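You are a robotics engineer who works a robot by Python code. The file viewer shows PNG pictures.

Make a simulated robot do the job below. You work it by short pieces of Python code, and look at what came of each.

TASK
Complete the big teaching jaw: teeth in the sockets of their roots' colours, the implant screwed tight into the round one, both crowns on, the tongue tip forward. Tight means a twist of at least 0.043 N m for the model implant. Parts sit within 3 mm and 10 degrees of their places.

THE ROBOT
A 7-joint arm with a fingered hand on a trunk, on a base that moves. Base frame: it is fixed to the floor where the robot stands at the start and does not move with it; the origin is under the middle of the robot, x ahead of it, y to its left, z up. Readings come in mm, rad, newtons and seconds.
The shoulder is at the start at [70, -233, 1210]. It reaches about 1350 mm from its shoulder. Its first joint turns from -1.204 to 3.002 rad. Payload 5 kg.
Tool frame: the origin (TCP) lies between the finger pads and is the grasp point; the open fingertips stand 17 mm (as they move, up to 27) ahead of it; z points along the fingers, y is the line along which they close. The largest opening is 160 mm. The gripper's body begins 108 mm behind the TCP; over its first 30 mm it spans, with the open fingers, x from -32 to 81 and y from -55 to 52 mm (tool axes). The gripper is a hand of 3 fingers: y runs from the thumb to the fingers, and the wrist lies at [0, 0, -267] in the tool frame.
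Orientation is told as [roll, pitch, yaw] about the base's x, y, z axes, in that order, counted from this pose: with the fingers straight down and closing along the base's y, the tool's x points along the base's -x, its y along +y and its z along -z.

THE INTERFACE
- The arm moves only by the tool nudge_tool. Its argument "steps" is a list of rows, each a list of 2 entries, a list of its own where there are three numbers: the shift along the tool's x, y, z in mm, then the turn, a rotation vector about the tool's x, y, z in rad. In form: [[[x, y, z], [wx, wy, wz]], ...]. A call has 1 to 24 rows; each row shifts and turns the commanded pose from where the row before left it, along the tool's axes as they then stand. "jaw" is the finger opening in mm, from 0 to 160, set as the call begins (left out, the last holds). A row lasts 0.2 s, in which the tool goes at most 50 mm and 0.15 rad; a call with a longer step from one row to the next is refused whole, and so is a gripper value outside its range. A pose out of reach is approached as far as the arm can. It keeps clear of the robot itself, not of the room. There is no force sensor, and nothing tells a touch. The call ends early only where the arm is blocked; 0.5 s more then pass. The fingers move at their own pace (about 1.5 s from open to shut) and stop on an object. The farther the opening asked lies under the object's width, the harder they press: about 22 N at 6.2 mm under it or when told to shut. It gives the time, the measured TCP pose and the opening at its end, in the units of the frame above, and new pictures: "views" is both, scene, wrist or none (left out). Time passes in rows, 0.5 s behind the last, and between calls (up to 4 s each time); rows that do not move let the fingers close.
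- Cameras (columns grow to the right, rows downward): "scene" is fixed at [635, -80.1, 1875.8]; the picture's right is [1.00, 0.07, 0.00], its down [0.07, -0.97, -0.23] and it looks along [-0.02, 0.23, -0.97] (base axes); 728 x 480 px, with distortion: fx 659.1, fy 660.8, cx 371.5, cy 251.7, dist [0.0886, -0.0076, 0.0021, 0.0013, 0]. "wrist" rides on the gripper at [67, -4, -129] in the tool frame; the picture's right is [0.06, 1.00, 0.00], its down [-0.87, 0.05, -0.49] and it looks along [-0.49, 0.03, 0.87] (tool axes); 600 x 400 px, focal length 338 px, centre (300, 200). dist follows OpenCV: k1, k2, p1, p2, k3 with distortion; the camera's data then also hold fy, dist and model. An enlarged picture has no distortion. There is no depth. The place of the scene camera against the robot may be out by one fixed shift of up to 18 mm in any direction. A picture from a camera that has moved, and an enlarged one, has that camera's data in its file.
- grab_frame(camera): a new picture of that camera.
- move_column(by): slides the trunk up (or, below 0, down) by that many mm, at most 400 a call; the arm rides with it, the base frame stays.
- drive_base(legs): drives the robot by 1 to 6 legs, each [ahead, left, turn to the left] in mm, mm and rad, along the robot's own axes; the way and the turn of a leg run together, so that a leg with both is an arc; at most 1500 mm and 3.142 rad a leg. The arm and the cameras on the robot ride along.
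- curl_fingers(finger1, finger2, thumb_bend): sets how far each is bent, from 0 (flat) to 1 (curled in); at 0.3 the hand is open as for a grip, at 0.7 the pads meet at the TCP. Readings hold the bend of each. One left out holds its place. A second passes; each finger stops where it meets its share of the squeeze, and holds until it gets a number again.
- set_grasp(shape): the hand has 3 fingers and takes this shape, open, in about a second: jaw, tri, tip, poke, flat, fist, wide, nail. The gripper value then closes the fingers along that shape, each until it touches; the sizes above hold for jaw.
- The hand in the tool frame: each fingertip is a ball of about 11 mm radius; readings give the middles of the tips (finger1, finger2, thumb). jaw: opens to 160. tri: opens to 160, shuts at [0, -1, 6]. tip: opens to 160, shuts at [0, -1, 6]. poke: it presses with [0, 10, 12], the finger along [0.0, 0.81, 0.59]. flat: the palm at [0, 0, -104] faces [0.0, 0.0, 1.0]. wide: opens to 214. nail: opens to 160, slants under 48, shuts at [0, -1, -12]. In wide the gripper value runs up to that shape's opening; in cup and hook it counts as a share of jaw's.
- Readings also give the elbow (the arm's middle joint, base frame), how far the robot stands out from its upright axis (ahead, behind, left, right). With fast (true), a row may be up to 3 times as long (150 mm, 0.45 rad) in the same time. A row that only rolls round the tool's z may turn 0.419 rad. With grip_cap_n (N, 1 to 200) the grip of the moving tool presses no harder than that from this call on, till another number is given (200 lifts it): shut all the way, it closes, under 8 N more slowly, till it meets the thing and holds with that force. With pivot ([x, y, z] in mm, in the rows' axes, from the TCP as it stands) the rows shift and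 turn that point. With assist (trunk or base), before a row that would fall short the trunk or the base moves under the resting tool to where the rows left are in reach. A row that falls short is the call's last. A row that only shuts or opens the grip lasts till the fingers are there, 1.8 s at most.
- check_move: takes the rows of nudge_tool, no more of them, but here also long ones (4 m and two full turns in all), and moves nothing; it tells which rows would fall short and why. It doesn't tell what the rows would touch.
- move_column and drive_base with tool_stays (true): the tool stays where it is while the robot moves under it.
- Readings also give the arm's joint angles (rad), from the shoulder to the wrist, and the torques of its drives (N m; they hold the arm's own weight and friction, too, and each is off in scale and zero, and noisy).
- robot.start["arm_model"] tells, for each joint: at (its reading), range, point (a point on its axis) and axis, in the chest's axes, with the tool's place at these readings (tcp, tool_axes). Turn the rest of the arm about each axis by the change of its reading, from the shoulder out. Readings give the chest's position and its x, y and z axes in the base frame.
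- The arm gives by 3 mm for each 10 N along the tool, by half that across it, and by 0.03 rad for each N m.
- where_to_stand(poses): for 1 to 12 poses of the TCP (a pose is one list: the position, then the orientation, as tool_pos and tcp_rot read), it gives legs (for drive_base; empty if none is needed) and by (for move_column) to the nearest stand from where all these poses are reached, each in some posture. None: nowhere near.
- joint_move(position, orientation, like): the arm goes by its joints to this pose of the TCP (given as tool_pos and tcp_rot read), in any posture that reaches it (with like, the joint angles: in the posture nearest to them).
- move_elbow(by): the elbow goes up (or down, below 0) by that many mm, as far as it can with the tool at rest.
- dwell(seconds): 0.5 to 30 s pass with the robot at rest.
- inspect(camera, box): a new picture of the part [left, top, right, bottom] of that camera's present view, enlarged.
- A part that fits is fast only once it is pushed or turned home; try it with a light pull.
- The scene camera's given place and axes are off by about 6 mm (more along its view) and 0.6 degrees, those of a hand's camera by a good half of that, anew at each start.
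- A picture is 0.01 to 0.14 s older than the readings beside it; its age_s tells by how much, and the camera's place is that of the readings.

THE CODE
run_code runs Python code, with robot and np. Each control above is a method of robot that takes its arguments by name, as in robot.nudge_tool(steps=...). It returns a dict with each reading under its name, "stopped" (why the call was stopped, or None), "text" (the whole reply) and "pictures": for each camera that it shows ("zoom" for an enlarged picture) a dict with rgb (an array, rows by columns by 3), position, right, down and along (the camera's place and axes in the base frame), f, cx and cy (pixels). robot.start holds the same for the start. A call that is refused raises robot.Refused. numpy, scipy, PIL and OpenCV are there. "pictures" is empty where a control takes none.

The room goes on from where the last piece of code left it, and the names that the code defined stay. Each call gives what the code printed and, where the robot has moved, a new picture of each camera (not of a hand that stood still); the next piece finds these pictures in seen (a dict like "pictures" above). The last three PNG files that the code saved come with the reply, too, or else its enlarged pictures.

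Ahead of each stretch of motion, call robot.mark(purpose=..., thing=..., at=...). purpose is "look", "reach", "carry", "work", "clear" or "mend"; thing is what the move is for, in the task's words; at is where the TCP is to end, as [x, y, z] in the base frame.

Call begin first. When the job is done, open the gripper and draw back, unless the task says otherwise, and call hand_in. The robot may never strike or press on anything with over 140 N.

Request:
begin()

```text
The code runs in /workdir/runs/start0.
t: 0.0
tool_pos: [479.3, 261.1, 1214.9]
tcp_rot: [0.0, -0.001, -0.002]
width: 159.6
shape: jaw
bend: [0.3, 0.3, 0.3]
fingertips: [[15.1, 90.2, 6.8], [-15.1, 90.2, 6.2], [0.1, -92.1, 5.3]]
joint angles: [2.409, -0.028, -1.63, 1.817, -1.227, 0.782, 1.96]
joint torques: [31.13, 13.23, 10.77, -7.87, 0.14, -0.56, -0.5]
elbow: [444.0, -178.4, 1621.5]
trunk travel left (down, up): [-600.0, 340.0]
robot x, y, heading: [-0.4, -1.0, 0.002]
stands out: [543.0, 280.0, 364.0, 305.0]
chest position: [5.0, -1.3, 1210.2]
chest axes: [[1.0, 0.0, -0.0035], [0.0, 1.0, 0.0008], [0.0035, -0.0008, 1.0]]
at 0 s; pictures: scene, wrist
```

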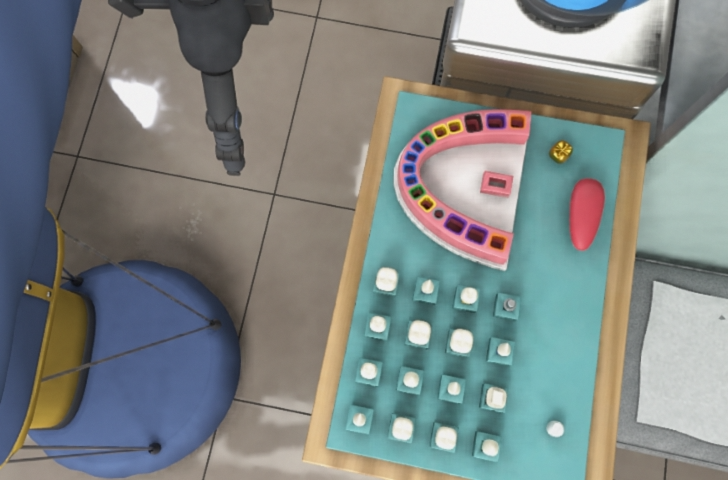

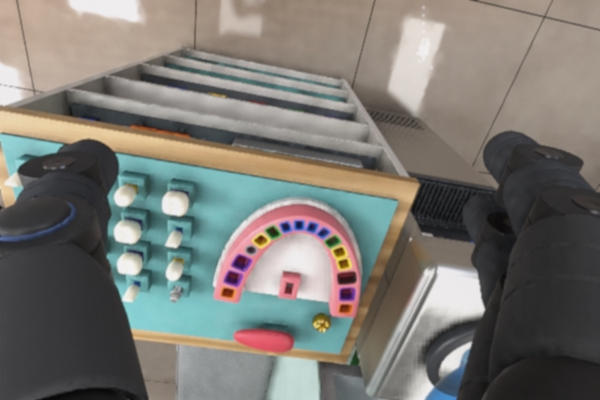

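```python
import os, json
from PIL import Image
print(robot.start.keys())
for k,v in robot.start.items():
    if k not in('pictures',): print(k, v)
for k,p in robot.start['pictures'].items():
    print(k,{a:b for a,b in p.items() if a!='rgb'})
r=robot.inspect(camera='scene',box=[380,90,640,290])
print(r['text']); print({a:b for a,b in r['pictures']['zoom'].items() if a!='rgb'})
Z1=r['pictures']['zoom']
r=robot.inspect(camera='scene',box=[330,255,600,480])
Z2=r['pictures']['zoom']
```

```text
dict_keys(['stopped', 'text', 't', 'tool_pos', 'tcp_rot', 'width', 'shape', 'bend', 'fingertips', 'joint angles', 'joint torques', 'elbow', 'trunk travel left (down, up)', 'robot x, y, heading', 'stands out', 'chest position', 'chest axes', 'pictures', 'arm_model'])
stopped None
text t: 0.0
tool_pos: [479.3, 261.1, 1214.9]
tcp_rot: [0.0, -0.001, -0.002]
width: 159.6
shape: jaw
bend: [0.3, 0.3, 0.3]
fingertips: [[15.1, 90.2, 6.8], [-15.1, 90.2, 6.2], [0.1, -92.1, 5.3]]
joint angles: [2.409, -0.028, -1.63, 1.817, -1.227, 0.782, 1.96]
joint torques: [31.13, 13.23, 10.77, -7.87, 0.14, -0.56, -0.5]
elbow: [444.0, -178.4, 1621.5]
trunk travel left (down, up): [-600.0, 340.0]
robot x, y, heading: [-0.4, -1.0, 0.002]
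stands out: [543.0, 280.0, 364.0, 305.0]
chest position: [5.0, -1.3, 1210.2]
chest axes: [[1.0, 0.0, -0.0035], [0.0, 1.0, 0.0008], [0.0035, -0.0008, 1.0]]
t 0.0
tool_pos [479.3, 261.1, 1214.9]
tcp_rot [0.0, -0.001, -0.002]
width 159.6
shape jaw
bend [0.3, 0.3, 0.3]
fingertips [[15.1, 90.2, 6.8], [-15.1, 90.2, 6.2], [0.1, -92.1, 5.3]]
joint angles [2.409, -0.028, -1.63, 1.817, -1.227, 0.782, 1.96]
joint torques [31.13, 13.23, 10.77, -7.87, 0.14, -0.56, -0.5]
elbow [444.0, -178.4, 1621.5]
trunk travel left (down, up) [-600.0, 340.0]
robot x, y, heading [-0.4, -1.0, 0.002]
stands out [543.0, 280.0, 364.0, 305.0]
chest position [5.0, -1.3, 1210.2]
chest axes [[1.0, 0.0, -0.0035], [0.0, 1.0, 0.0008], [0.0035, -0.0008, 1.0]]
arm_model {'at': [2.40943, -0.02775, -1.63049, 1.81724, -1.22679, 0.78173, 1.9607], 'range': [[-1.15192, 2.96706], [-0.40143, 2.56563], [-2.56563, 2.56563], [0.03491, 2.51327], [-1.46608, 1.46608], [-2.00713, 2.00713], [-3.00197, 3.00197]], 'point': [[65.7, -144.3, 0.9], [65.7, -232.3, 0.9], [177.9, -227.5, 126.6], [440.6, -178.8, 417.5], [407.0, 238.9, 341.9], [468.8, 264.2, 275.4], [469.1, 264.1, 220.4]], 'axis': [[0.0, -1.0, 0.0008], [0.746, -0.0005, -0.6659], [0.6656, 0.0283, 0.7457], [-0.7458, 0.0601, 0.6634], [0.6519, 0.2708, 0.7083], [-0.3806, 0.9247, -0.0032], [0.0063, -0.0009, -1.0]], 'slides': [False, False, False, False, False, False, False], 'tcp': [470.4, 263.9, 8.6], 'tool_axes': [[-1.0, -0.0005, -0.0063], [-0.0005, 1.0, -0.0009], [0.0063, -0.0009, -1.0]]}
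scene {'position': array([ 635. ,  -80.1, 1875.8]), 'right': array([0.9974, 0.0717, 0.    ]), 'down': array([ 0.0698, -0.971 , -0.2288]), 'along': array([-0.0164,  0.2282, -0.9735]), 'f': 659.1, 'cx': 371.5, 'cy': 251.7, 'fy': 660.8, 'dist': array([ 0.0886, -0.0076,  0.0021,  0.0013,  0.    ]), 'model': 'radial', 'age_s': 0.099}
wrist {'position': array([ 413.9,  259.4, 1344.4]), 'right': array([-6.190e-02,  9.981e-01,  6.000e-04]), 'down': array([0.8697, 0.0537, 0.4907]), 'along': array([ 0.4897,  0.0309, -0.8714]), 'f': 338.5, 'cx': 300.0, 'cy': 200.0, 'age_s': 0.033}
2.41 times; it has an f, cx and cy of its own
{'position': array([ 635. ,  -80.1, 1875.8]), 'right': array([0.9974, 0.0717, 0.    ]), 'down': array([ 0.0698, -0.971 , -0.2288]), 'along': array([-0.0164,  0.2282, -0.9735]), 'f': 1587.5, 'cx': 35.6, 'cy': 386.9, 'age_s': 0.099}
at 0 s; pictures: 002_zoom.png, 003_zoom.png
```

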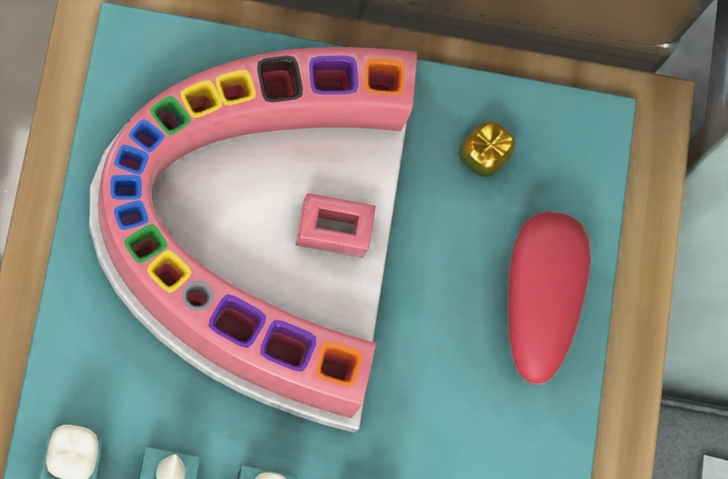

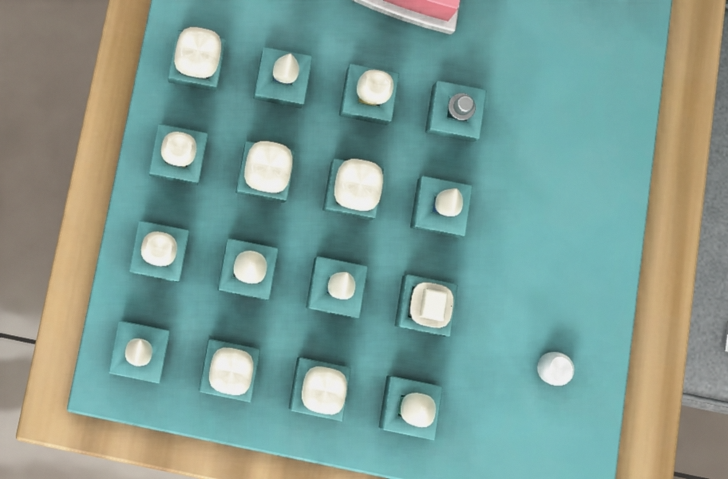

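```python
def zoom(cam,box,name=None):
    r=robot.inspect(camera=cam,box=[int(b) for b in box]); p=r['pictures']['zoom']
    if name: Image.fromarray(p['rgb']).save(name)
    return p
W0=robot.start['pictures']['wrist']; S0=robot.start['pictures']['scene']
W0a=zoom('wrist',[100,160,250,310],'a.png')
W0b=zoom('wrist',[205,190,375,360],'b.png')
W0c=zoom('wrist',[0,110,150,260],'c.png')
```

```text
at 0 s; pictures: a.png, b.png, c.png
```

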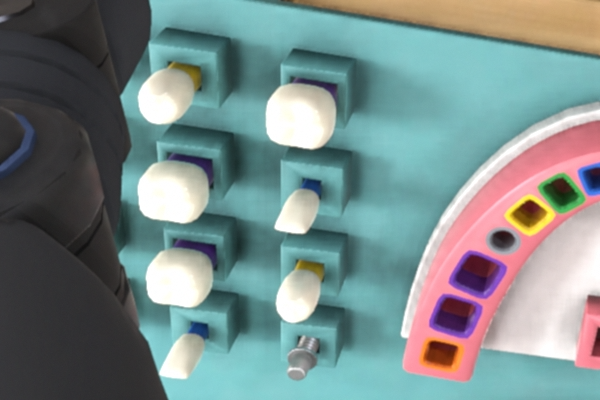

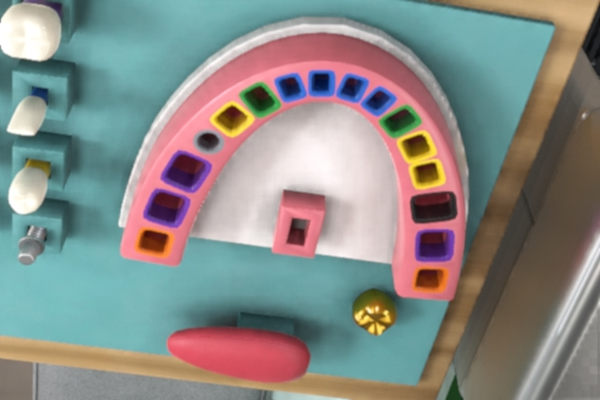

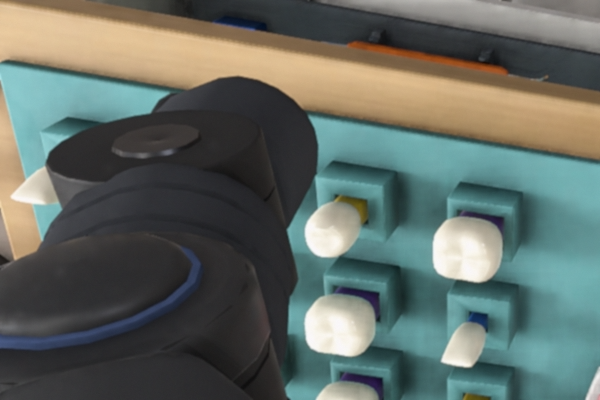

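```python
Sa=zoom('scene',[385,100,505,190],'a.png')
Sb=zoom('scene',[385,175,535,275],'b.png')
Sc=zoom('scene',[470,100,620,260],'c.png')
```

```text
at 0 s; pictures: a.png, b.png, c.png
```

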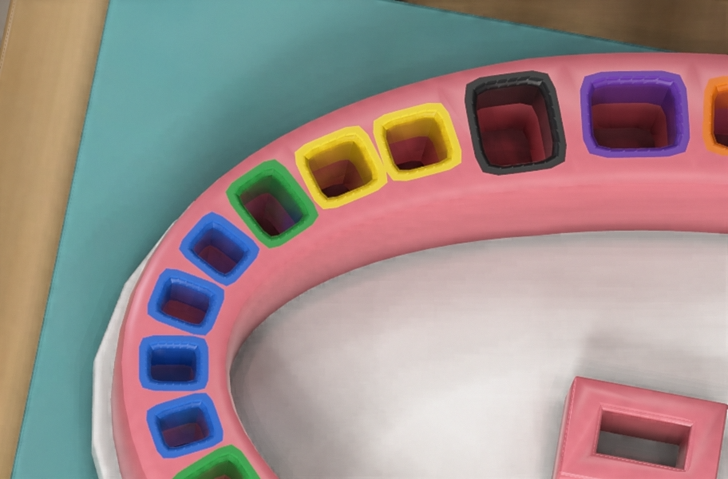

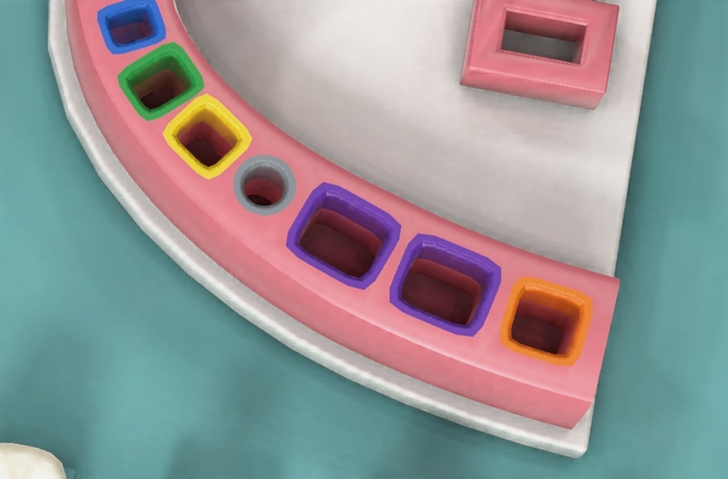

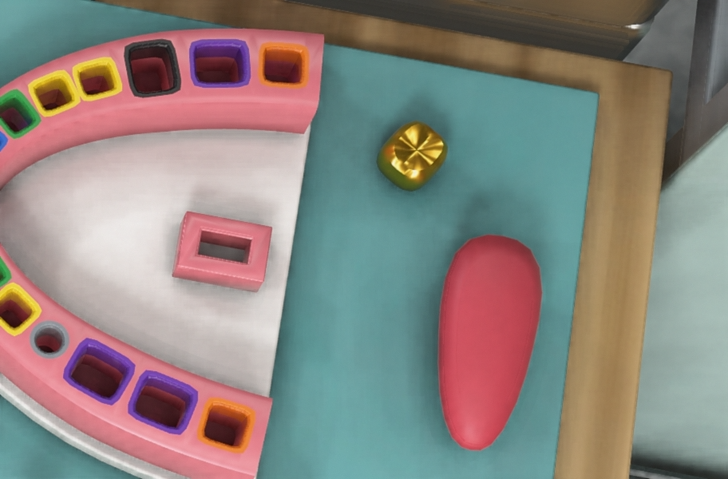

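```python
Sd=zoom('scene',[355,260,525,370],'a.png')
Se=zoom('scene',[340,352,520,470],'b.png')
Sf=zoom('scene',[470,380,590,465],'c.png')
```

```text
at 0 s; pictures: a.png, b.png, c.png
```

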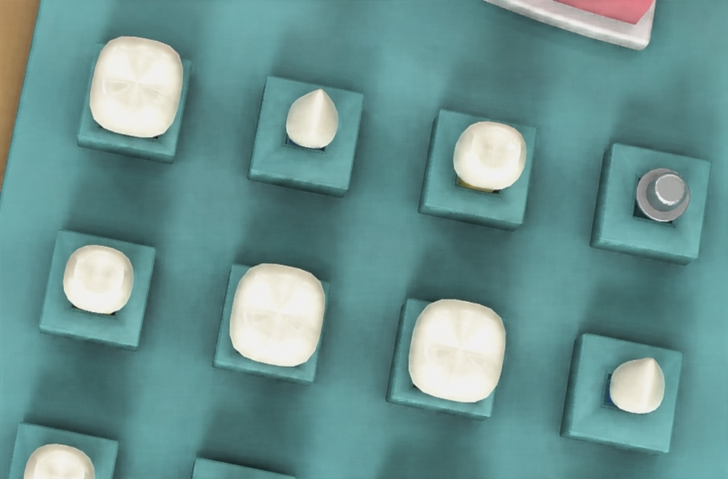

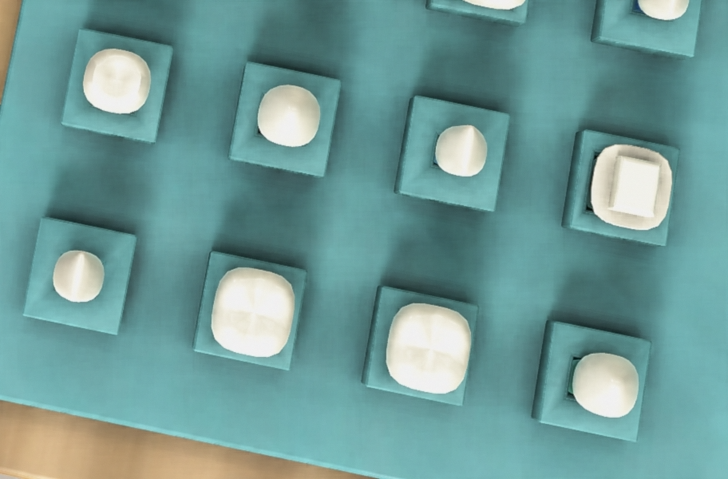

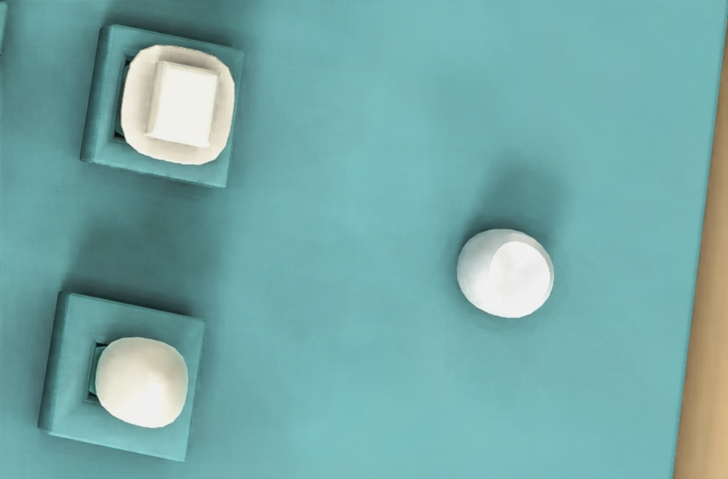

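```python
import cv2
from scipy.spatial.transform import Rotation as Rot
from scipy.optimize import least_squares
np.set_printoptions(precision=2,suppress=True,linewidth=160)
def ray(p,u,v):
    if 'dist' in p and p['dist'] is not None:
        K=np.array([[p['f'],0,p['cx']],[0,p.get('fy',p['f']),p['cy']],[0,0,1]])
        x,y=cv2.undistortPoints(np.array([[[u,v]]],float),K,np.array(p['dist']))[0,0]
    else:
        x,y=(u-p['cx'])/p['f'],(v-p['cy'])/p['f']
    d=x*np.array(p['right'])+y*np.array(p['down'])+np.array(p['along'])
    return np.array(p['position'],float),d/np.linalg.norm(d)
def onz(p,u,v,z):
    o,d=ray(p,u,v); return o+d*(z-o[2])/d[2]
def proj(p,X):
    X=np.atleast_2d(X)-p['position']
    x=X@p['right']/(X@p['along']); y=X@p['down']/(X@p['along'])
    if 'dist' in p:
        k1,k2,p1,p2,k3=p['dist']; r2=x*x+y*y; s=1+k1*r2+k2*r2*r2
        x,y=x*s+2*p1*x*y+p2*(r2+2*x*x), y*s+p1*(r2+2*y*y)+2*p2*x*y
    return np.c_[x*p['f']+p['cx'],y*p.get('fy',p['f'])+p['cy']]
def tri(*obs):
    A=np.zeros((3,3));b=np.zeros(3);R=[]
    for p,u,v in obs:
        o,d=ray(p,u,v);M=np.eye(3)-np.outer(d,d);A+=M;b+=M@o;R.append((M,o))
    X=np.linalg.solve(A,b)
    return X,[round(float(np.linalg.norm(M@(X-o))),1) for M,o in R]
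pairs={'or+':((385,75),(429,279)),'pu+':((334,75),(434,244)),'blk':((280,79),(433,206)),'y2':((235,87),(427,174)),'y1':((202,98),(416,147)),'g+':((171,115),(400,121)),
'b':((126,187),(322,83)),'g-':((146,243),(261,100)),'y-':((169,270),(232,119)),'rnd':((198,295),(207,141)),'pu1':((238,321),(186,171)),'pu2':((288,345),(167,208)),'or-':((340,363),(154,242)),'ton':((337,221),(298,232))}
for k,(a,b) in pairs.items(): print(k,*tri((Z1,*a),(W0b,*b)))
print('matcorner',tri((Z1,105,3),(W0b,555,23)),tri((Z1,635,98),(W0b,417,384)))
print('gold',tri((Z1,491,143),(W0b,376,318)))
print('A1',tri((Sd,137,86),(W0a,299,121)))
print('B2',tri((Sd,278,314),(W0a,171,196)))
print('impl',tri((Sd,671,188),(W0a,297,373)))
print('holderA1',tri((Sd,191,60),(W0a,343,126)))
print('holderA2',tri((Sd,267,76),(W0a,344,157)),tri((Sd,363,93),(W0a,338,216)))
```

```text
or+ [823.38 353.6  957.7 ] [3.6, 3.6]
pu+ [792.09 352.58 956.31] [4.1, 4.1]
blk [758.59 347.35 956.93] [4.3, 4.3]
y2 [730.82 339.45 958.89] [4.7, 4.7]
y1 [710.78 330.53 958.44] [4.4, 4.4]
g+ [692.49 318.61 957.39] [4.8, 4.8]
b [668.23 270.17 956.35] [5.4, 5.4]
g- [682.76 235.11 955.63] [5.4, 5.4]
y- [697.51 218.45 956.06] [5.1, 5.1]
rnd [715.66 203.66 955.52] [4.6, 4.6]
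pu1 [740.82 189.84 954.15] [5.0, 5.0]
pu2 [771.35 176.98 954.97] [5.2, 5.2]
or- [802.54 167.7  954.54] [4.6, 4.6]
ton [800.03 262.28 941.96] [4.9, 4.9]
matcorner (array([646.87, 415.06, 909.75]), [4.3, 4.3]) (array([996.04, 371.01, 910.92]), [3.5, 3.5])
gold (array([898.05, 326.01, 928.05]), [4.0, 4.0])
A1 (array([648.16, 102.36, 952.62]), [5.8, 5.8])
B2 (array([698.74,  29.96, 952.59]), [5.4, 5.4])
impl (array([824.36,  80.8 , 952.73]), [5.0, 5.0])
holderA1 (array([665.34, 116.66, 928.55]), [4.7, 4.7])
holderA2 (array([691.02, 113.59, 921.02]), [3.5, 3.5]) (array([723.81, 109.02, 930.67]), [4.5, 4.5])
at 0 s; pictures: none, as the robot has not moved
```

```python
R0=np.diag([-1.,1,-1])
def Rof(rpy): return Rot.from_euler('xyz',rpy).as_matrix()@R0
def rpyof(R): return Rot.from_matrix(R@R0).as_euler('xyz')
def Ryaw(deg): return Rof([0,0,np.radians(deg)])
tp={'A1':(Sd,137,86),'A2':(Sd,316,115),'A3':(Sd,492,154),'A4':(Sd,671,188),'B1':(Sd,98,279),'B2':(Sd,278,314),'B3':(Sd,459,350),'B4':(Sd,646,385),
'C1':(Se,117,81),'C2':(Se,293,118),'C3':(Se,468,150),'C4':(Se,637,185),'D1':(Se,80,277),'D2':(Se,253,312),'D3':(Se,431,349),'D4':(Se,616,387)}
for k,v in tp.items(): print(k,onz(*v,953))
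print('white',onz(Sf,518,275,930),'tongue',onz(Z1,560,213,950),onz(Z1,535,384,950))
d=np.radians
poses=[[825,354,975,0,0,d(2)],[668,270,975,0,0,d(83)],[803,168,975,0,0,d(163)],[630,-90,945,0,0,d(85)],[810,-110,945,0,0,d(85)],[900,-80,925,0,0,d(85)],[898,326,925,0,0,d(60)],[940,240,945,0,0,d(85)],[716,204,975,0,0,d(220)],[716,204,975,0,0,d(-20)]]
r=robot.where_to_stand(poses=[[float(x) for x in p] for p in poses]); print(r['text'])
```

```text
A1 [644.16  98.04 953.  ]
A2 [703.76  92.56 953.  ]
A3 [762.21  83.7  953.  ]
A4 [821.23  76.62 953.  ]
B1 [635.74  33.3  953.  ]
B2 [694.86  26.13 953.  ]
B3 [753.98  18.7  953.  ]
B4 [814.68  11.78 953.  ]
C1 [627.79 -31.34 953.  ]
C2 [688.   -39.37 953.  ]
C3 [747.43 -45.72 953.  ]
C4 [804.56 -53.17 953.  ]
D1 [620.17 -96.47 953.  ]
D2 [ 678.39 -103.6   953.  ]
D3 [ 737.97 -111.21  953.  ]
D4 [ 799.5  -118.92  953.  ]
white [890.55 -87.88 930.  ] tongue [933.14 269.6  950.  ] [917.79 160.16 950.  ]
legs: [[75.0, 150.0, 0.0]]
by: 0.0
at 0 s; pictures: scene, wrist
```

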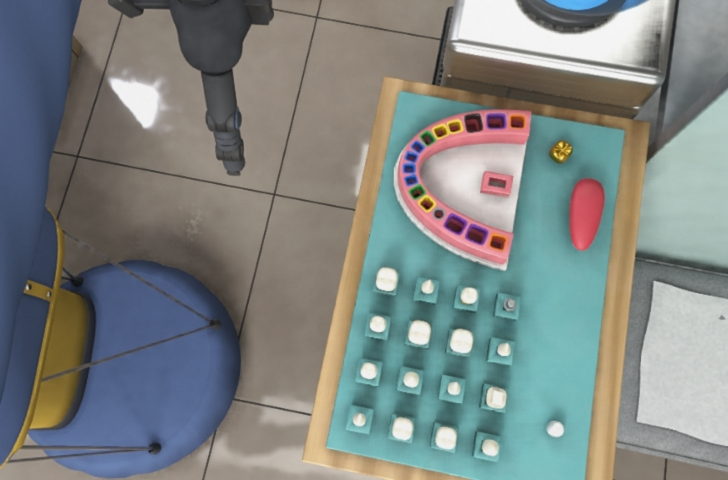

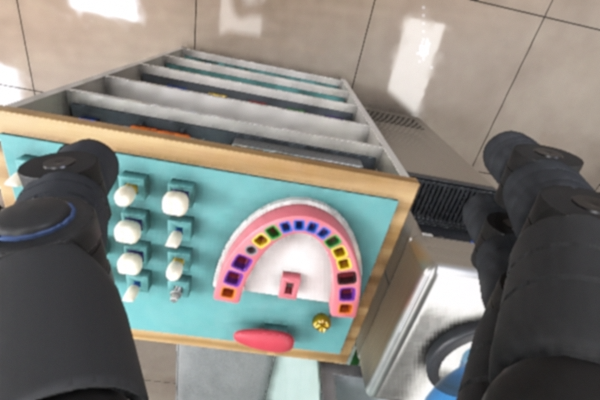

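```python
for p in poses:
    r=robot.where_to_stand(poses=[[float(x) for x in p]]); print(np.round(p,2),r['text'].replace('\n',' '))
AM=robot.start['arm_model']
def fk(q,chest=None,full=False):
    T=np.eye(4); P=[]
    for i in range(7):
        a=np.array(AM['axis'][i]);a/=np.linalg.norm(a);p=np.array(AM['point'][i])
        P.append((T[:3,:3]@p+T[:3,3],T[:3,:3]@a))
        Ri=Rot.from_rotvec(a*(q[i]-AM['at'][i])).as_matrix()
        Ti=np.eye(4);Ti[:3,:3]=Ri;Ti[:3,3]=p-Ri@p;T=T@Ti
    pos=T[:3,:3]@np.array(AM['tcp'])+T[:3,3];R=T[:3,:3]@np.array(AM['tool_axes']).T
    c=np.array([5,-1.3,1210.2]) if chest is None else np.array(chest)
    if full: return pos+c,R,[(p+c,a) for p,a in P]
    return pos+c,R
rng=np.array(AM['range'])
def ik(pos,R,q0,chest=None):
    def f(q):
        p,Rr=fk(q,chest); return np.r_[(p-pos),300*Rot.from_matrix(Rr@R.T).as_rotvec(),0.5*(q-q0)]
    s=least_squares(f,q0,bounds=(rng[:,0]+.03,rng[:,1]-.03)); return s.x,np.linalg.norm(s.fun[:6])
q0=np.array(AM['at'])
for ch in ([5,-1.3,1210],[80,150,1210],[130,200,1210]):
    print(ch)
    for p in poses:
        q,e=ik(np.array(p[:3]),Rof(p[3:]),q0,ch); print(np.round(p,1),q,round(e,1))
```

```text
[825.   354.   975.     0.     0.     0.03] legs: [[75.0, 75.0, 0.0]] by: 0.0
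[668.   270.   975.     0.     0.     1.45] legs: [] by: 0.0
[803.   168.   975.     0.     0.     2.84] legs: [] by: 0.0
[630.   -90.   945.     0.     0.     1.48] legs: [] by: 0.0
[ 810.   -110.    945.      0.      0.      1.48] legs: [] by: 0.0
[900.   -80.   925.     0.     0.     1.48] legs: [] by: 0.0
[898.   326.   925.     0.     0.     1.05] legs: [[150.0, 75.0, 0.0]] by: 0.0
[940.   240.   945.     0.     0.     1.48] legs: [[150.0, 0.0, 0.0]] by: 0.0
[716.   204.   975.     0.     0.     3.84] legs: [] by: 0.0
[716.   204.   975.     0.     0.    -0.35] legs: [] by: 0.0
[5, -1.3, 1210]
[825. 354. 975.   0.   0.   0.] [ 1.87 -0.37 -1.9   0.81 -1.44  0.51  1.14] 3.1
[668.  270.  975.    0.    0.    1.4] [ 2.27 -0.2  -2.19  1.63 -0.75  0.64  0.44] 0.0
[803.  168.  975.    0.    0.    2.8] [ 2.31 -0.21 -2.54  1.5  -0.45  0.78 -1.03] 0.0
[630.  -90.  945.    0.    0.    1.5] [ 2.21  0.45 -2.2   2.13 -1.    0.32  0.11] 0.0
[ 810.  -110.   945.     0.     0.     1.5] [ 2.25  0.25 -2.51  1.72 -0.76  0.55 -0.1 ] 0.0
[900.  -80.  925.    0.    0.    1.5] [ 2.14  0.14 -2.54  1.45 -0.75  0.66 -0.17] 0.0
[898. 326. 925.   0.   0.   1.] [ 1.78 -0.37 -1.96  0.65 -1.39  0.49 -0.01] 16.0
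[940.  240.  945.    0.    0.    1.5] [ 1.99 -0.36 -2.54  0.86 -0.81  0.99 -0.06] 0.0
[716.  204.  975.    0.    0.    3.8] [ 2.01 -0.37 -2.48  0.86 -1.44  1.31  2.97] 182.1
[716.  204.  975.    0.    0.   -0.3] [ 2.07 -0.02 -1.99  1.59 -1.13  0.49  1.96] 0.0
[80, 150, 1210]
[825. 354. 975.   0.   0.   0.] [ 2.1  -0.06 -2.07  1.52 -1.06  0.56  1.54] 0.0
[668.  270.  975.    0.    0.    1.4] [ 2.23  0.1  -2.07  2.01 -0.92  0.43  0.43] 0.0
[803.  168.  975.    0.    0.    2.8] [ 2.4   0.04 -2.53  1.85 -0.51  0.59 -1.12] 0.0
[630.  -90.  945.    0.    0.    1.5] [ 2.22  0.82 -2.17  2.34 -1.2   0.24 -0.04] 0.0
[ 810.  -110.   945.     0.     0.     1.5] [ 2.31  0.56 -2.5   1.93 -0.92  0.42 -0.28] 0.0
[900.  -80.  925.    0.    0.    1.5] [ 2.22  0.42 -2.54  1.7  -0.85  0.5  -0.31] 0.0
[898. 326. 925.   0.   0.   1.] [ 2.13 -0.15 -2.38  1.41 -0.75  0.68  0.57] 0.0
[940.  240.  945.    0.    0.    1.5] [ 2.19 -0.1  -2.54  1.42 -0.6   0.75  0.11] 0.0
[716.  204.  975.    0.    0.    3.8] [ 2.14 -0.24 -2.54  1.2  -1.44  1.33  2.97] 221.4
[716.  204.  975.    0.    0.   -0.3] [ 2.1   0.26 -1.97  1.97 -1.14  0.38  2.04] 0.0
[130, 200, 1210]
[825. 354. 975.   0.   0.   0.] [ 2.11  0.06 -2.03  1.72 -1.08  0.48  1.62] 0.0
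[668.  270.  975.    0.    0.    1.4] [ 2.21  0.21 -2.    2.17 -0.99  0.37  0.48] 0.0
[803.  168.  975.    0.    0.    2.8] [ 2.38  0.21 -2.43  2.   -0.69  0.49 -1.18] 0.0
[630.  -90.  945.    0.    0.    1.5] [ 2.21  0.98 -2.11  2.45 -1.31  0.23 -0.08] 0.0
[ 810.  -110.   945.     0.     0.     1.5] [ 2.33  0.72 -2.46  2.03 -1.04  0.35 -0.33] 0.0
[900.  -80.  925.    0.    0.    1.5] [ 2.26  0.54 -2.54  1.82 -0.9   0.43 -0.34] 0.0
[898. 326. 925.   0.   0.   1.] [ 2.15 -0.02 -2.3   1.61 -0.82  0.56  0.57] 0.0
[940.  240.  945.    0.    0.    1.5] [ 2.22  0.04 -2.45  1.61 -0.7   0.63  0.07] 0.0
[716.  204.  975.    0.    0.    3.8] [ 2.19 -0.16 -2.54  1.35 -1.44  1.32  2.97] 245.8
[716.  204.  975.    0.    0.   -0.3] [ 2.12  0.36 -1.95  2.14 -1.15  0.34  2.1 ] 0.0
at 0 s; pictures: scene, wrist
```

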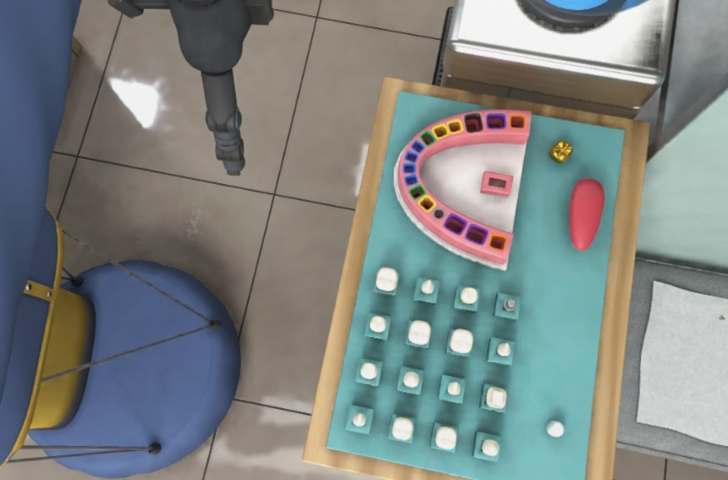

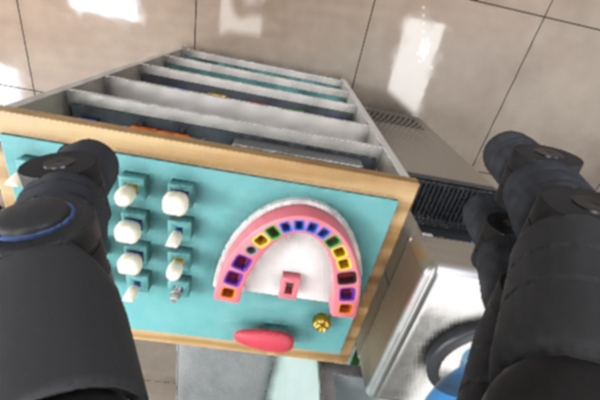

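```python
LOG=[]
def brief(r):
    print('t',r['t'],'pos',r['tool_pos'],'rot',np.round(np.degrees(r['tcp_rot']),2),'w',r['width'],'stop',r['stopped'])
robot.mark(purpose='reach',thing='orange-rooted tooth',at=[569,411,1215])
r=robot.drive_base(legs=[[90,150,0]]); print(r['text'])
r=robot.set_grasp(shape='tip'); print(r['text'])
LAST=r
```

```text
t: 1.9
tool_pos: [569.5, 414.6, 1214.0]
tcp_rot: [0.001, 0.004, -0.001]
width: 159.7
shape: jaw
bend: [0.3, 0.3, 0.3]
fingertips: [[15.3, 90.3, 5.9], [-15.0, 89.8, 5.9], [0.1, -92.1, 5.3]]
joint angles: [2.409, -0.028, -1.63, 1.817, -1.227, 0.782, 1.96]
joint torques: [31.79, 12.52, 11.22, -8.03, 0.09, -0.53, -0.34]
elbow: [537.0, -28.6, 1624.3]
trunk travel left (down, up): [-600.0, 340.0]
robot x, y, heading: [87.9, 150.1, 0.004]
stands out: [544.0, 280.0, 365.0, 304.0]
chest position: [94.8, 150.9, 1209.9]
chest axes: [[1.0, -0.0009, -0.0039], [0.0009, 1.0, 0.0003], [0.0039, -0.0003, 1.0]]
t: 2.8
tool_pos: [569.3, 412.4, 1213.7]
tcp_rot: [0.002, 0.002, -0.001]
width: 159.7
shape: tip
bend: [0.3, 0.3, 0.3]
fingertips: [[15.3, 90.3, 5.9], [-15.0, 89.8, 5.9], [0.1, -92.1, 5.3]]
joint angles: [2.409, -0.028, -1.63, 1.817, -1.227, 0.782, 1.96]
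joint torques: [30.92, 13.01, 10.85, -7.71, 0.18, -0.75, -0.36]
elbow: [537.1, -31.5, 1626.5]
trunk travel left (down, up): [-600.0, 340.0]
robot x, y, heading: [87.7, 149.6, 0.004]
stands out: [543.0, 280.0, 364.0, 305.0]
chest position: [95.1, 151.4, 1209.3]
chest axes: [[1.0, -0.0011, -0.0035], [0.0011, 1.0, 0.0008], [0.0035, -0.0008, 1.0]]
at 3 s; pictures: scene, wrist
```

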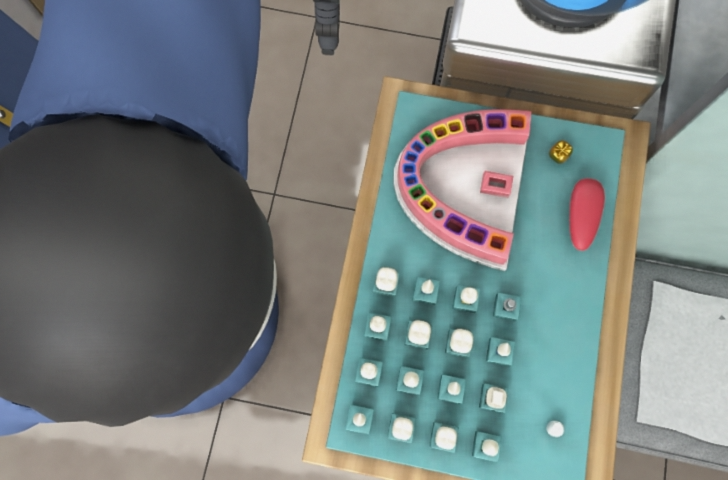

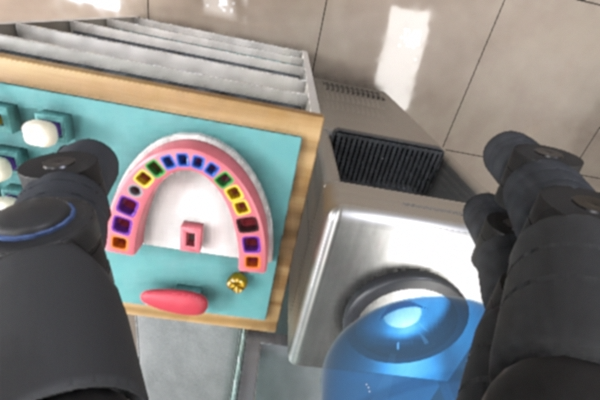

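```python
from scipy.interpolate import PchipInterpolator
PICS={}
def keep(name,p,r=None):
    PICS[name]=p; return p
keep('W1',seen['wrist'])
W1a=keep('W1a',zoom('wrist',[95,125,290,320]))
CP=np.array([569.4,413.3,1214.0]); CR=Rof([0.001,0.002,-0.001])
def rows_from(poses):
    p,R=CP.copy(),CR.copy(); rows=[]
    for pn,Rn in poses:
        rows.append([[float(x) for x in R.T@(pn-p)],[float(x) for x in Rot.from_matrix(R.T@Rn).as_rotvec()]]); p,R=pn,Rn
    return rows
def send(poses,jaw=None,cap=None,views=None,quiet=False):
    global CP,CR,LAST
    assert len(poses)<=24,len(poses)
    kw={}
    if jaw is not None: kw['jaw']=float(jaw)
    if cap is not None: kw['grip_cap_n']=float(cap)
    if views: kw['views']=views
    r=robot.nudge_tool(steps=rows_from(poses),**kw)
    CP,CR=np.array(poses[-1][0],float),poses[-1][1].copy(); LAST=r
    e=np.array(r['tool_pos'])-CP; er=np.degrees(Rot.from_matrix(Rof(r['tcp_rot'])@CR.T).as_rotvec())
    LOG.append(dict(cp=CP.copy(),cr=CR.copy(),r={k:v for k,v in r.items() if k!='pictures'}))
    if not quiet: print('t',r['t'],'n',len(poses),'cmd',CP,'err',e,'rot err',er,'w',r['width'],'stop',r['stopped'])
    return r
def yawof(R): return np.degrees(rpyof(R)[2])
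def plan(wps,vmax=42.,wmax=0.135,vend=None,acc=14.):
    """wps: list of (pos,R); a smooth path from the commanded pose through them"""
    P=np.array([CP]+[np.array(w[0],float) for w in wps]); Rs=[CR]+[w[1] for w in wps]
    # unwrapped rotation: yaw about z plus small tilt
    E=np.array([rpyof(R) for R in Rs]); E[:,2]=np.unwrap(E[:,2])
    L=np.maximum(np.linalg.norm(np.diff(P,axis=0),axis=1),np.linalg.norm(np.diff(E,axis=0),axis=1)*vmax/wmax); L=np.maximum(L,1e-3)
    s=np.r_[0,np.cumsum(L)]
    f=PchipInterpolator(s,np.c_[P,E])
    ss=np.linspace(0,s[-1],600); Q=f(ss)
    dl=np.maximum(np.linalg.norm(np.diff(Q[:,:3],axis=0),axis=1),np.linalg.norm(np.diff(Q[:,3:],axis=0),axis=1)*vmax/wmax)+1e-9
    a=np.r_[0,np.cumsum(dl)]; am=(a[1:]+a[:-1])/2
    v=np.minimum(vmax,np.minimum(np.sqrt(2*acc*am),np.sqrt(2*acc*(a[-1]-am))))
    t=np.r_[0,np.cumsum(dl/v)]; n=max(1,int(np.ceil(t[-1])))
    Qn=f(np.interp(np.linspace(0,t[-1],n+1)[1:],t,ss))
    return [(q[:3],Rof(q[3:])) for q in Qn]
robot.mark(purpose='reach',thing='orange-rooted tooth',at=[640,170,1110])
ps=plan([([640,170,1110],Ryaw(42))])
print(robot.check_move(steps=rows_from(ps))['text'])
r=send(ps,jaw=56); print(r['text'])
```

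```text
every row is in reach
fingertips at the last pose, as now bent (base frame): [[568.0, 228.0, 1105.0], [590.0, 248.0, 1105.0], [701.0, 102.0, 1107.0]]
t 6.0 n 10 cmd [ 640.  170. 1110.] err [-0.9  0.   1.1] rot err [ 0.07 -0.17 -0.  ] w 56.3 stop None
t: 6.0
tool_pos: [639.1, 170.0, 1111.1]
tcp_rot: [-0.001, -0.003, 0.733]
width: 56.3
shape: tip
bend: [0.56, 0.56, 0.56]
fingertips: [[15.3, 37.8, 6.1], [-15.3, 37.7, 5.7], [0.4, -40.3, 5.2]]
joint angles: [2.36, 0.358, -1.878, 2.157, -1.136, 0.595, 1.084]
joint torques: [33.93, -1.2, 11.16, -6.35, 0.08, -0.54, -0.53]
elbow: [547.1, -245.5, 1584.1]
joints allow a turn about the tool's z of: [1.92, -4.189]
trunk travel left (down, up): [-600.0, 340.0]
robot x, y, heading: [87.7, 149.7, 0.004]
stands out: [618.0, 280.0, 280.0, 485.0]
chest position: [94.8, 149.0, 1208.9]
chest axes: [[1.0, -0.0012, -0.0038], [0.0012, 1.0, 0.0024], [0.0038, -0.0024, 1.0]]
at 6 s; pictures: scene, wrist, 029_zoom.png
```

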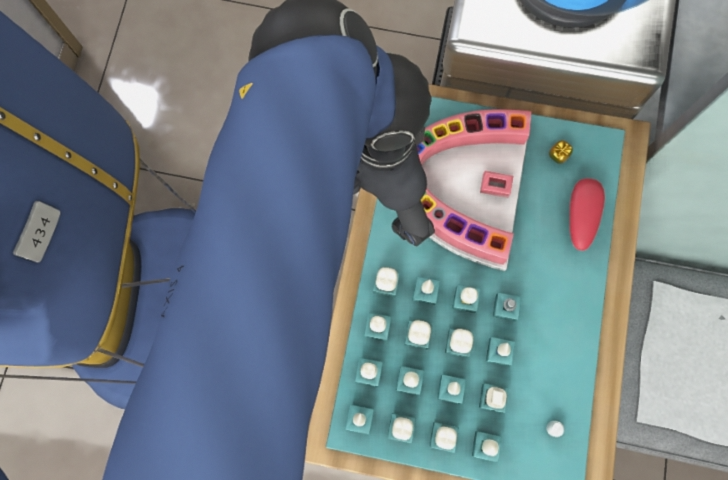

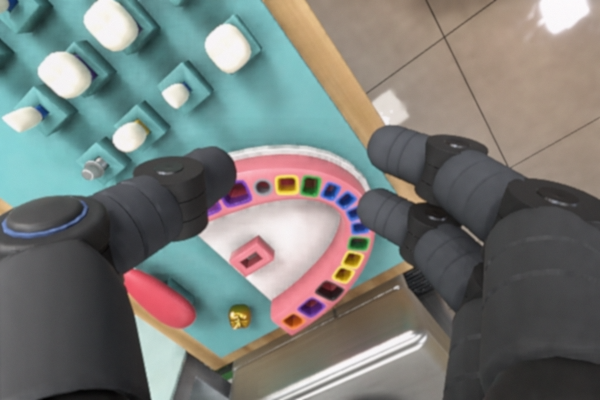

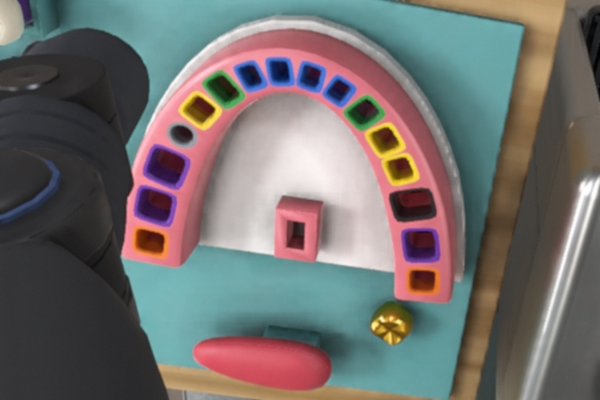

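```python
keep('W2',seen['wrist'])
W2a=keep('W2a',zoom('wrist',[200,135,400,340],'a.png'))
W2b=keep('W2b',zoom('wrist',[0,0,270,190],'b.png'))
W2c=keep('W2c',zoom('wrist',[130,230,330,365],'c.png'))
print({a:b for a,b in W2a.items() if a!='rgb'}); print({a:b for a,b in seen['wrist'].items() if a!='rgb'})
for n in ('W1','W1a'): print({a:b for a,b in PICS[n].items() if a!='rgb'})
```

```text
{'position': array([ 591.8,  122.4, 1239.2]), 'right': array([-0.71,  0.7 , -0.  ]), 'down': array([0.61, 0.62, 0.5 ]), 'along': array([ 0.35,  0.35, -0.87]), 'f': 660.4, 'cx': 300.0, 'cy': 126.8, 'age_s': 0.03}
{'position': array([ 591.8,  122.4, 1239.2]), 'right': array([-0.71,  0.7 , -0.  ]), 'down': array([0.61, 0.62, 0.5 ]), 'along': array([ 0.35,  0.35, -0.87]), 'f': 338.5, 'cx': 300.0, 'cy': 200.0, 'age_s': 0.03}
{'position': array([ 503. ,  408.3, 1344.4]), 'right': array([-0.06,  1.  ,  0.  ]), 'down': array([0.87, 0.05, 0.49]), 'along': array([ 0.49,  0.03, -0.87]), 'f': 338.5, 'cx': 300.0, 'cy': 200.0, 'age_s': 0.044}
{'position': array([ 503. ,  408.3, 1344.4]), 'right': array([-0.06,  1.  ,  0.  ]), 'down': array([0.87, 0.05, 0.49]), 'along': array([ 0.49,  0.03, -0.87]), 'f': 694.3, 'cx': 520.5, 'cy': 153.8, 'age_s': 0.044}
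at 6 s; pictures: a.png, b.png, c.png
```

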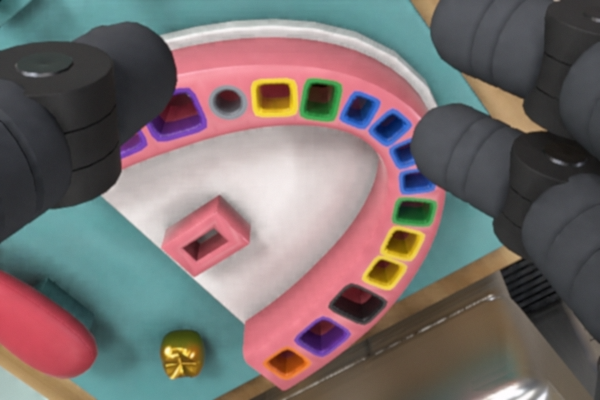

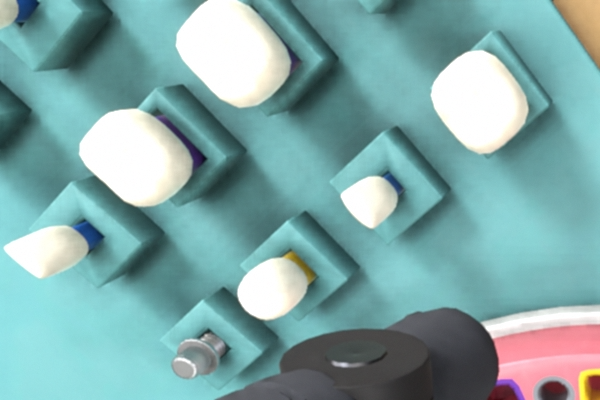

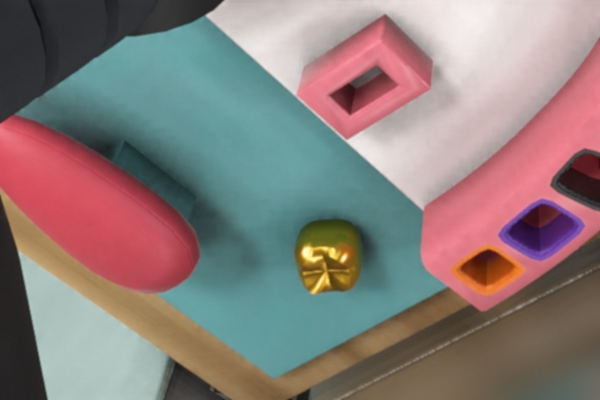

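```python
W2d=keep('W2d',zoom('wrist',[350,110,470,250]))
W2e=keep('W2e',zoom('wrist',[160,130,260,220]))
robot.mark(purpose='reach',thing='orange-rooted tooth',at=[682,-99,1025])
ps=plan([([682,-99,1025],Ryaw(83))])
print(robot.check_move(steps=rows_from(ps))['text'])
r=send(ps); print(r['joint angles'],r['elbow'],r['chest position'])
```

```text
every row is in reach
fingertips at the last pose, as now bent (base frame): [[642.0, -108.0, 1020.0], [645.0, -79.0, 1020.0], [721.0, -103.0, 1021.0]]
t 8.4 n 10 cmd [ 682.  -99. 1025.] err [-0.6  1.4  1.7] rot err [ 0.09  0.28 -0.26] w 56.1 stop None
[2.396, 0.77, -2.215, 2.246, -1.206, 0.426, -0.082] [464.5, -453.8, 1506.0] [94.1, 146.8, 1208.9]
at 8 s; pictures: scene, wrist, 036_zoom.png, 037_zoom.png
```

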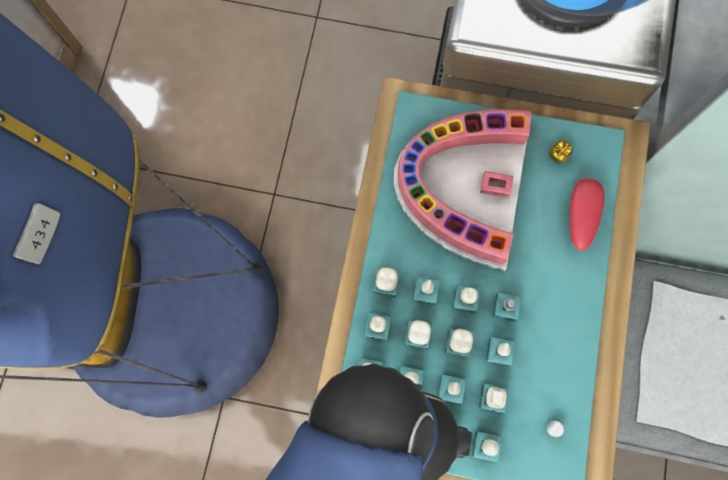

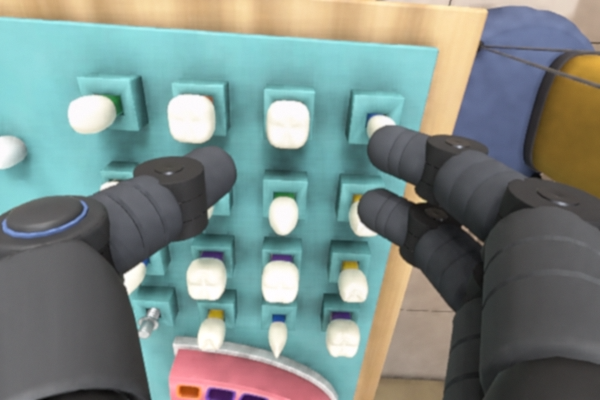

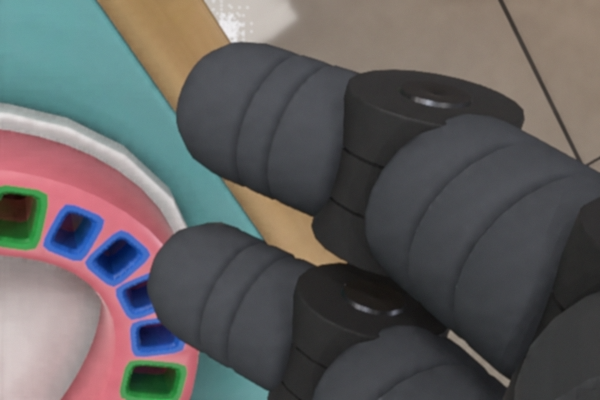

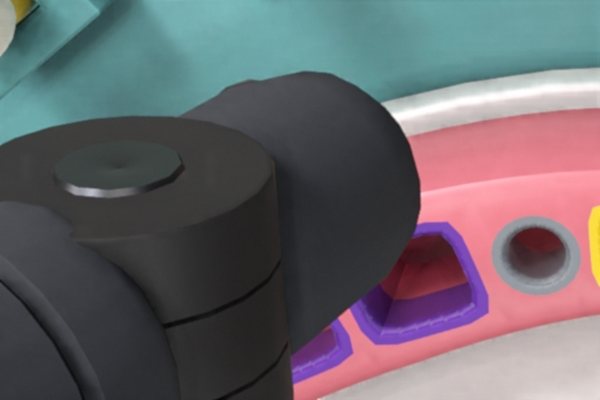

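```python
keep('W3',seen['wrist'])
W3a=keep('W3a',zoom('wrist',[60,60,240,180],'a.png'))
W3b=keep('W3b',zoom('wrist',[235,75,415,250],'b.png'))
W3c=keep('W3c',zoom('wrist',[125,225,385,400],'c.png'))
```

```text
at 8 s; pictures: a.png, b.png, c.png
```

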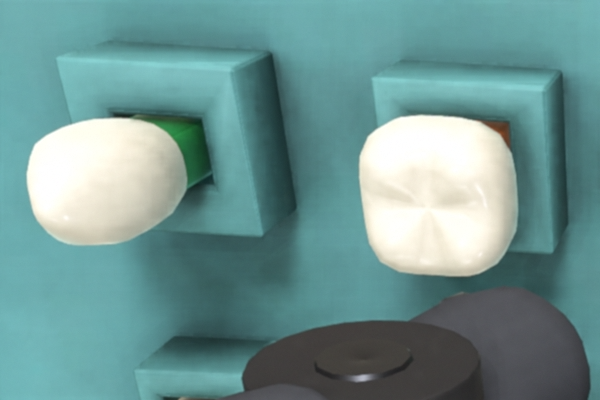

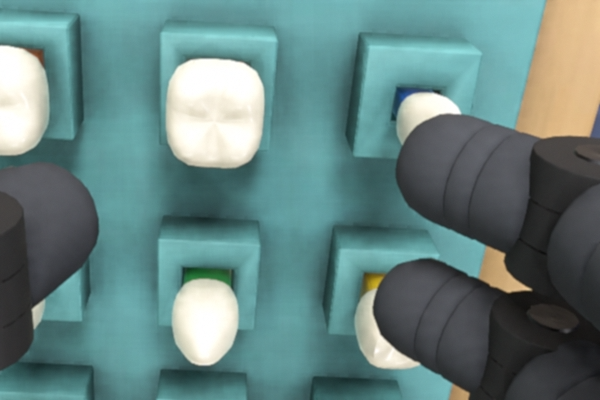

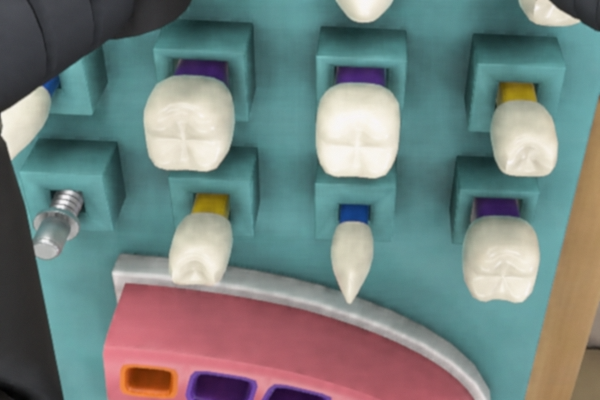

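```python
W3d=keep('W3d',zoom('wrist',[240,295,375,365],'a.png'))
W3e=keep('W3e',zoom('wrist',[125,280,240,360],'b.png'))
W3f=keep('W3f',zoom('wrist',[0,110,100,180],'c.png'))
W3g=keep('W3g',zoom('wrist',[238,82,338,156]))
W3h=keep('W3h',zoom('wrist',[238,165,338,240]))
```

```text
at 8 s; pictures: a.png, b.png, c.png
```

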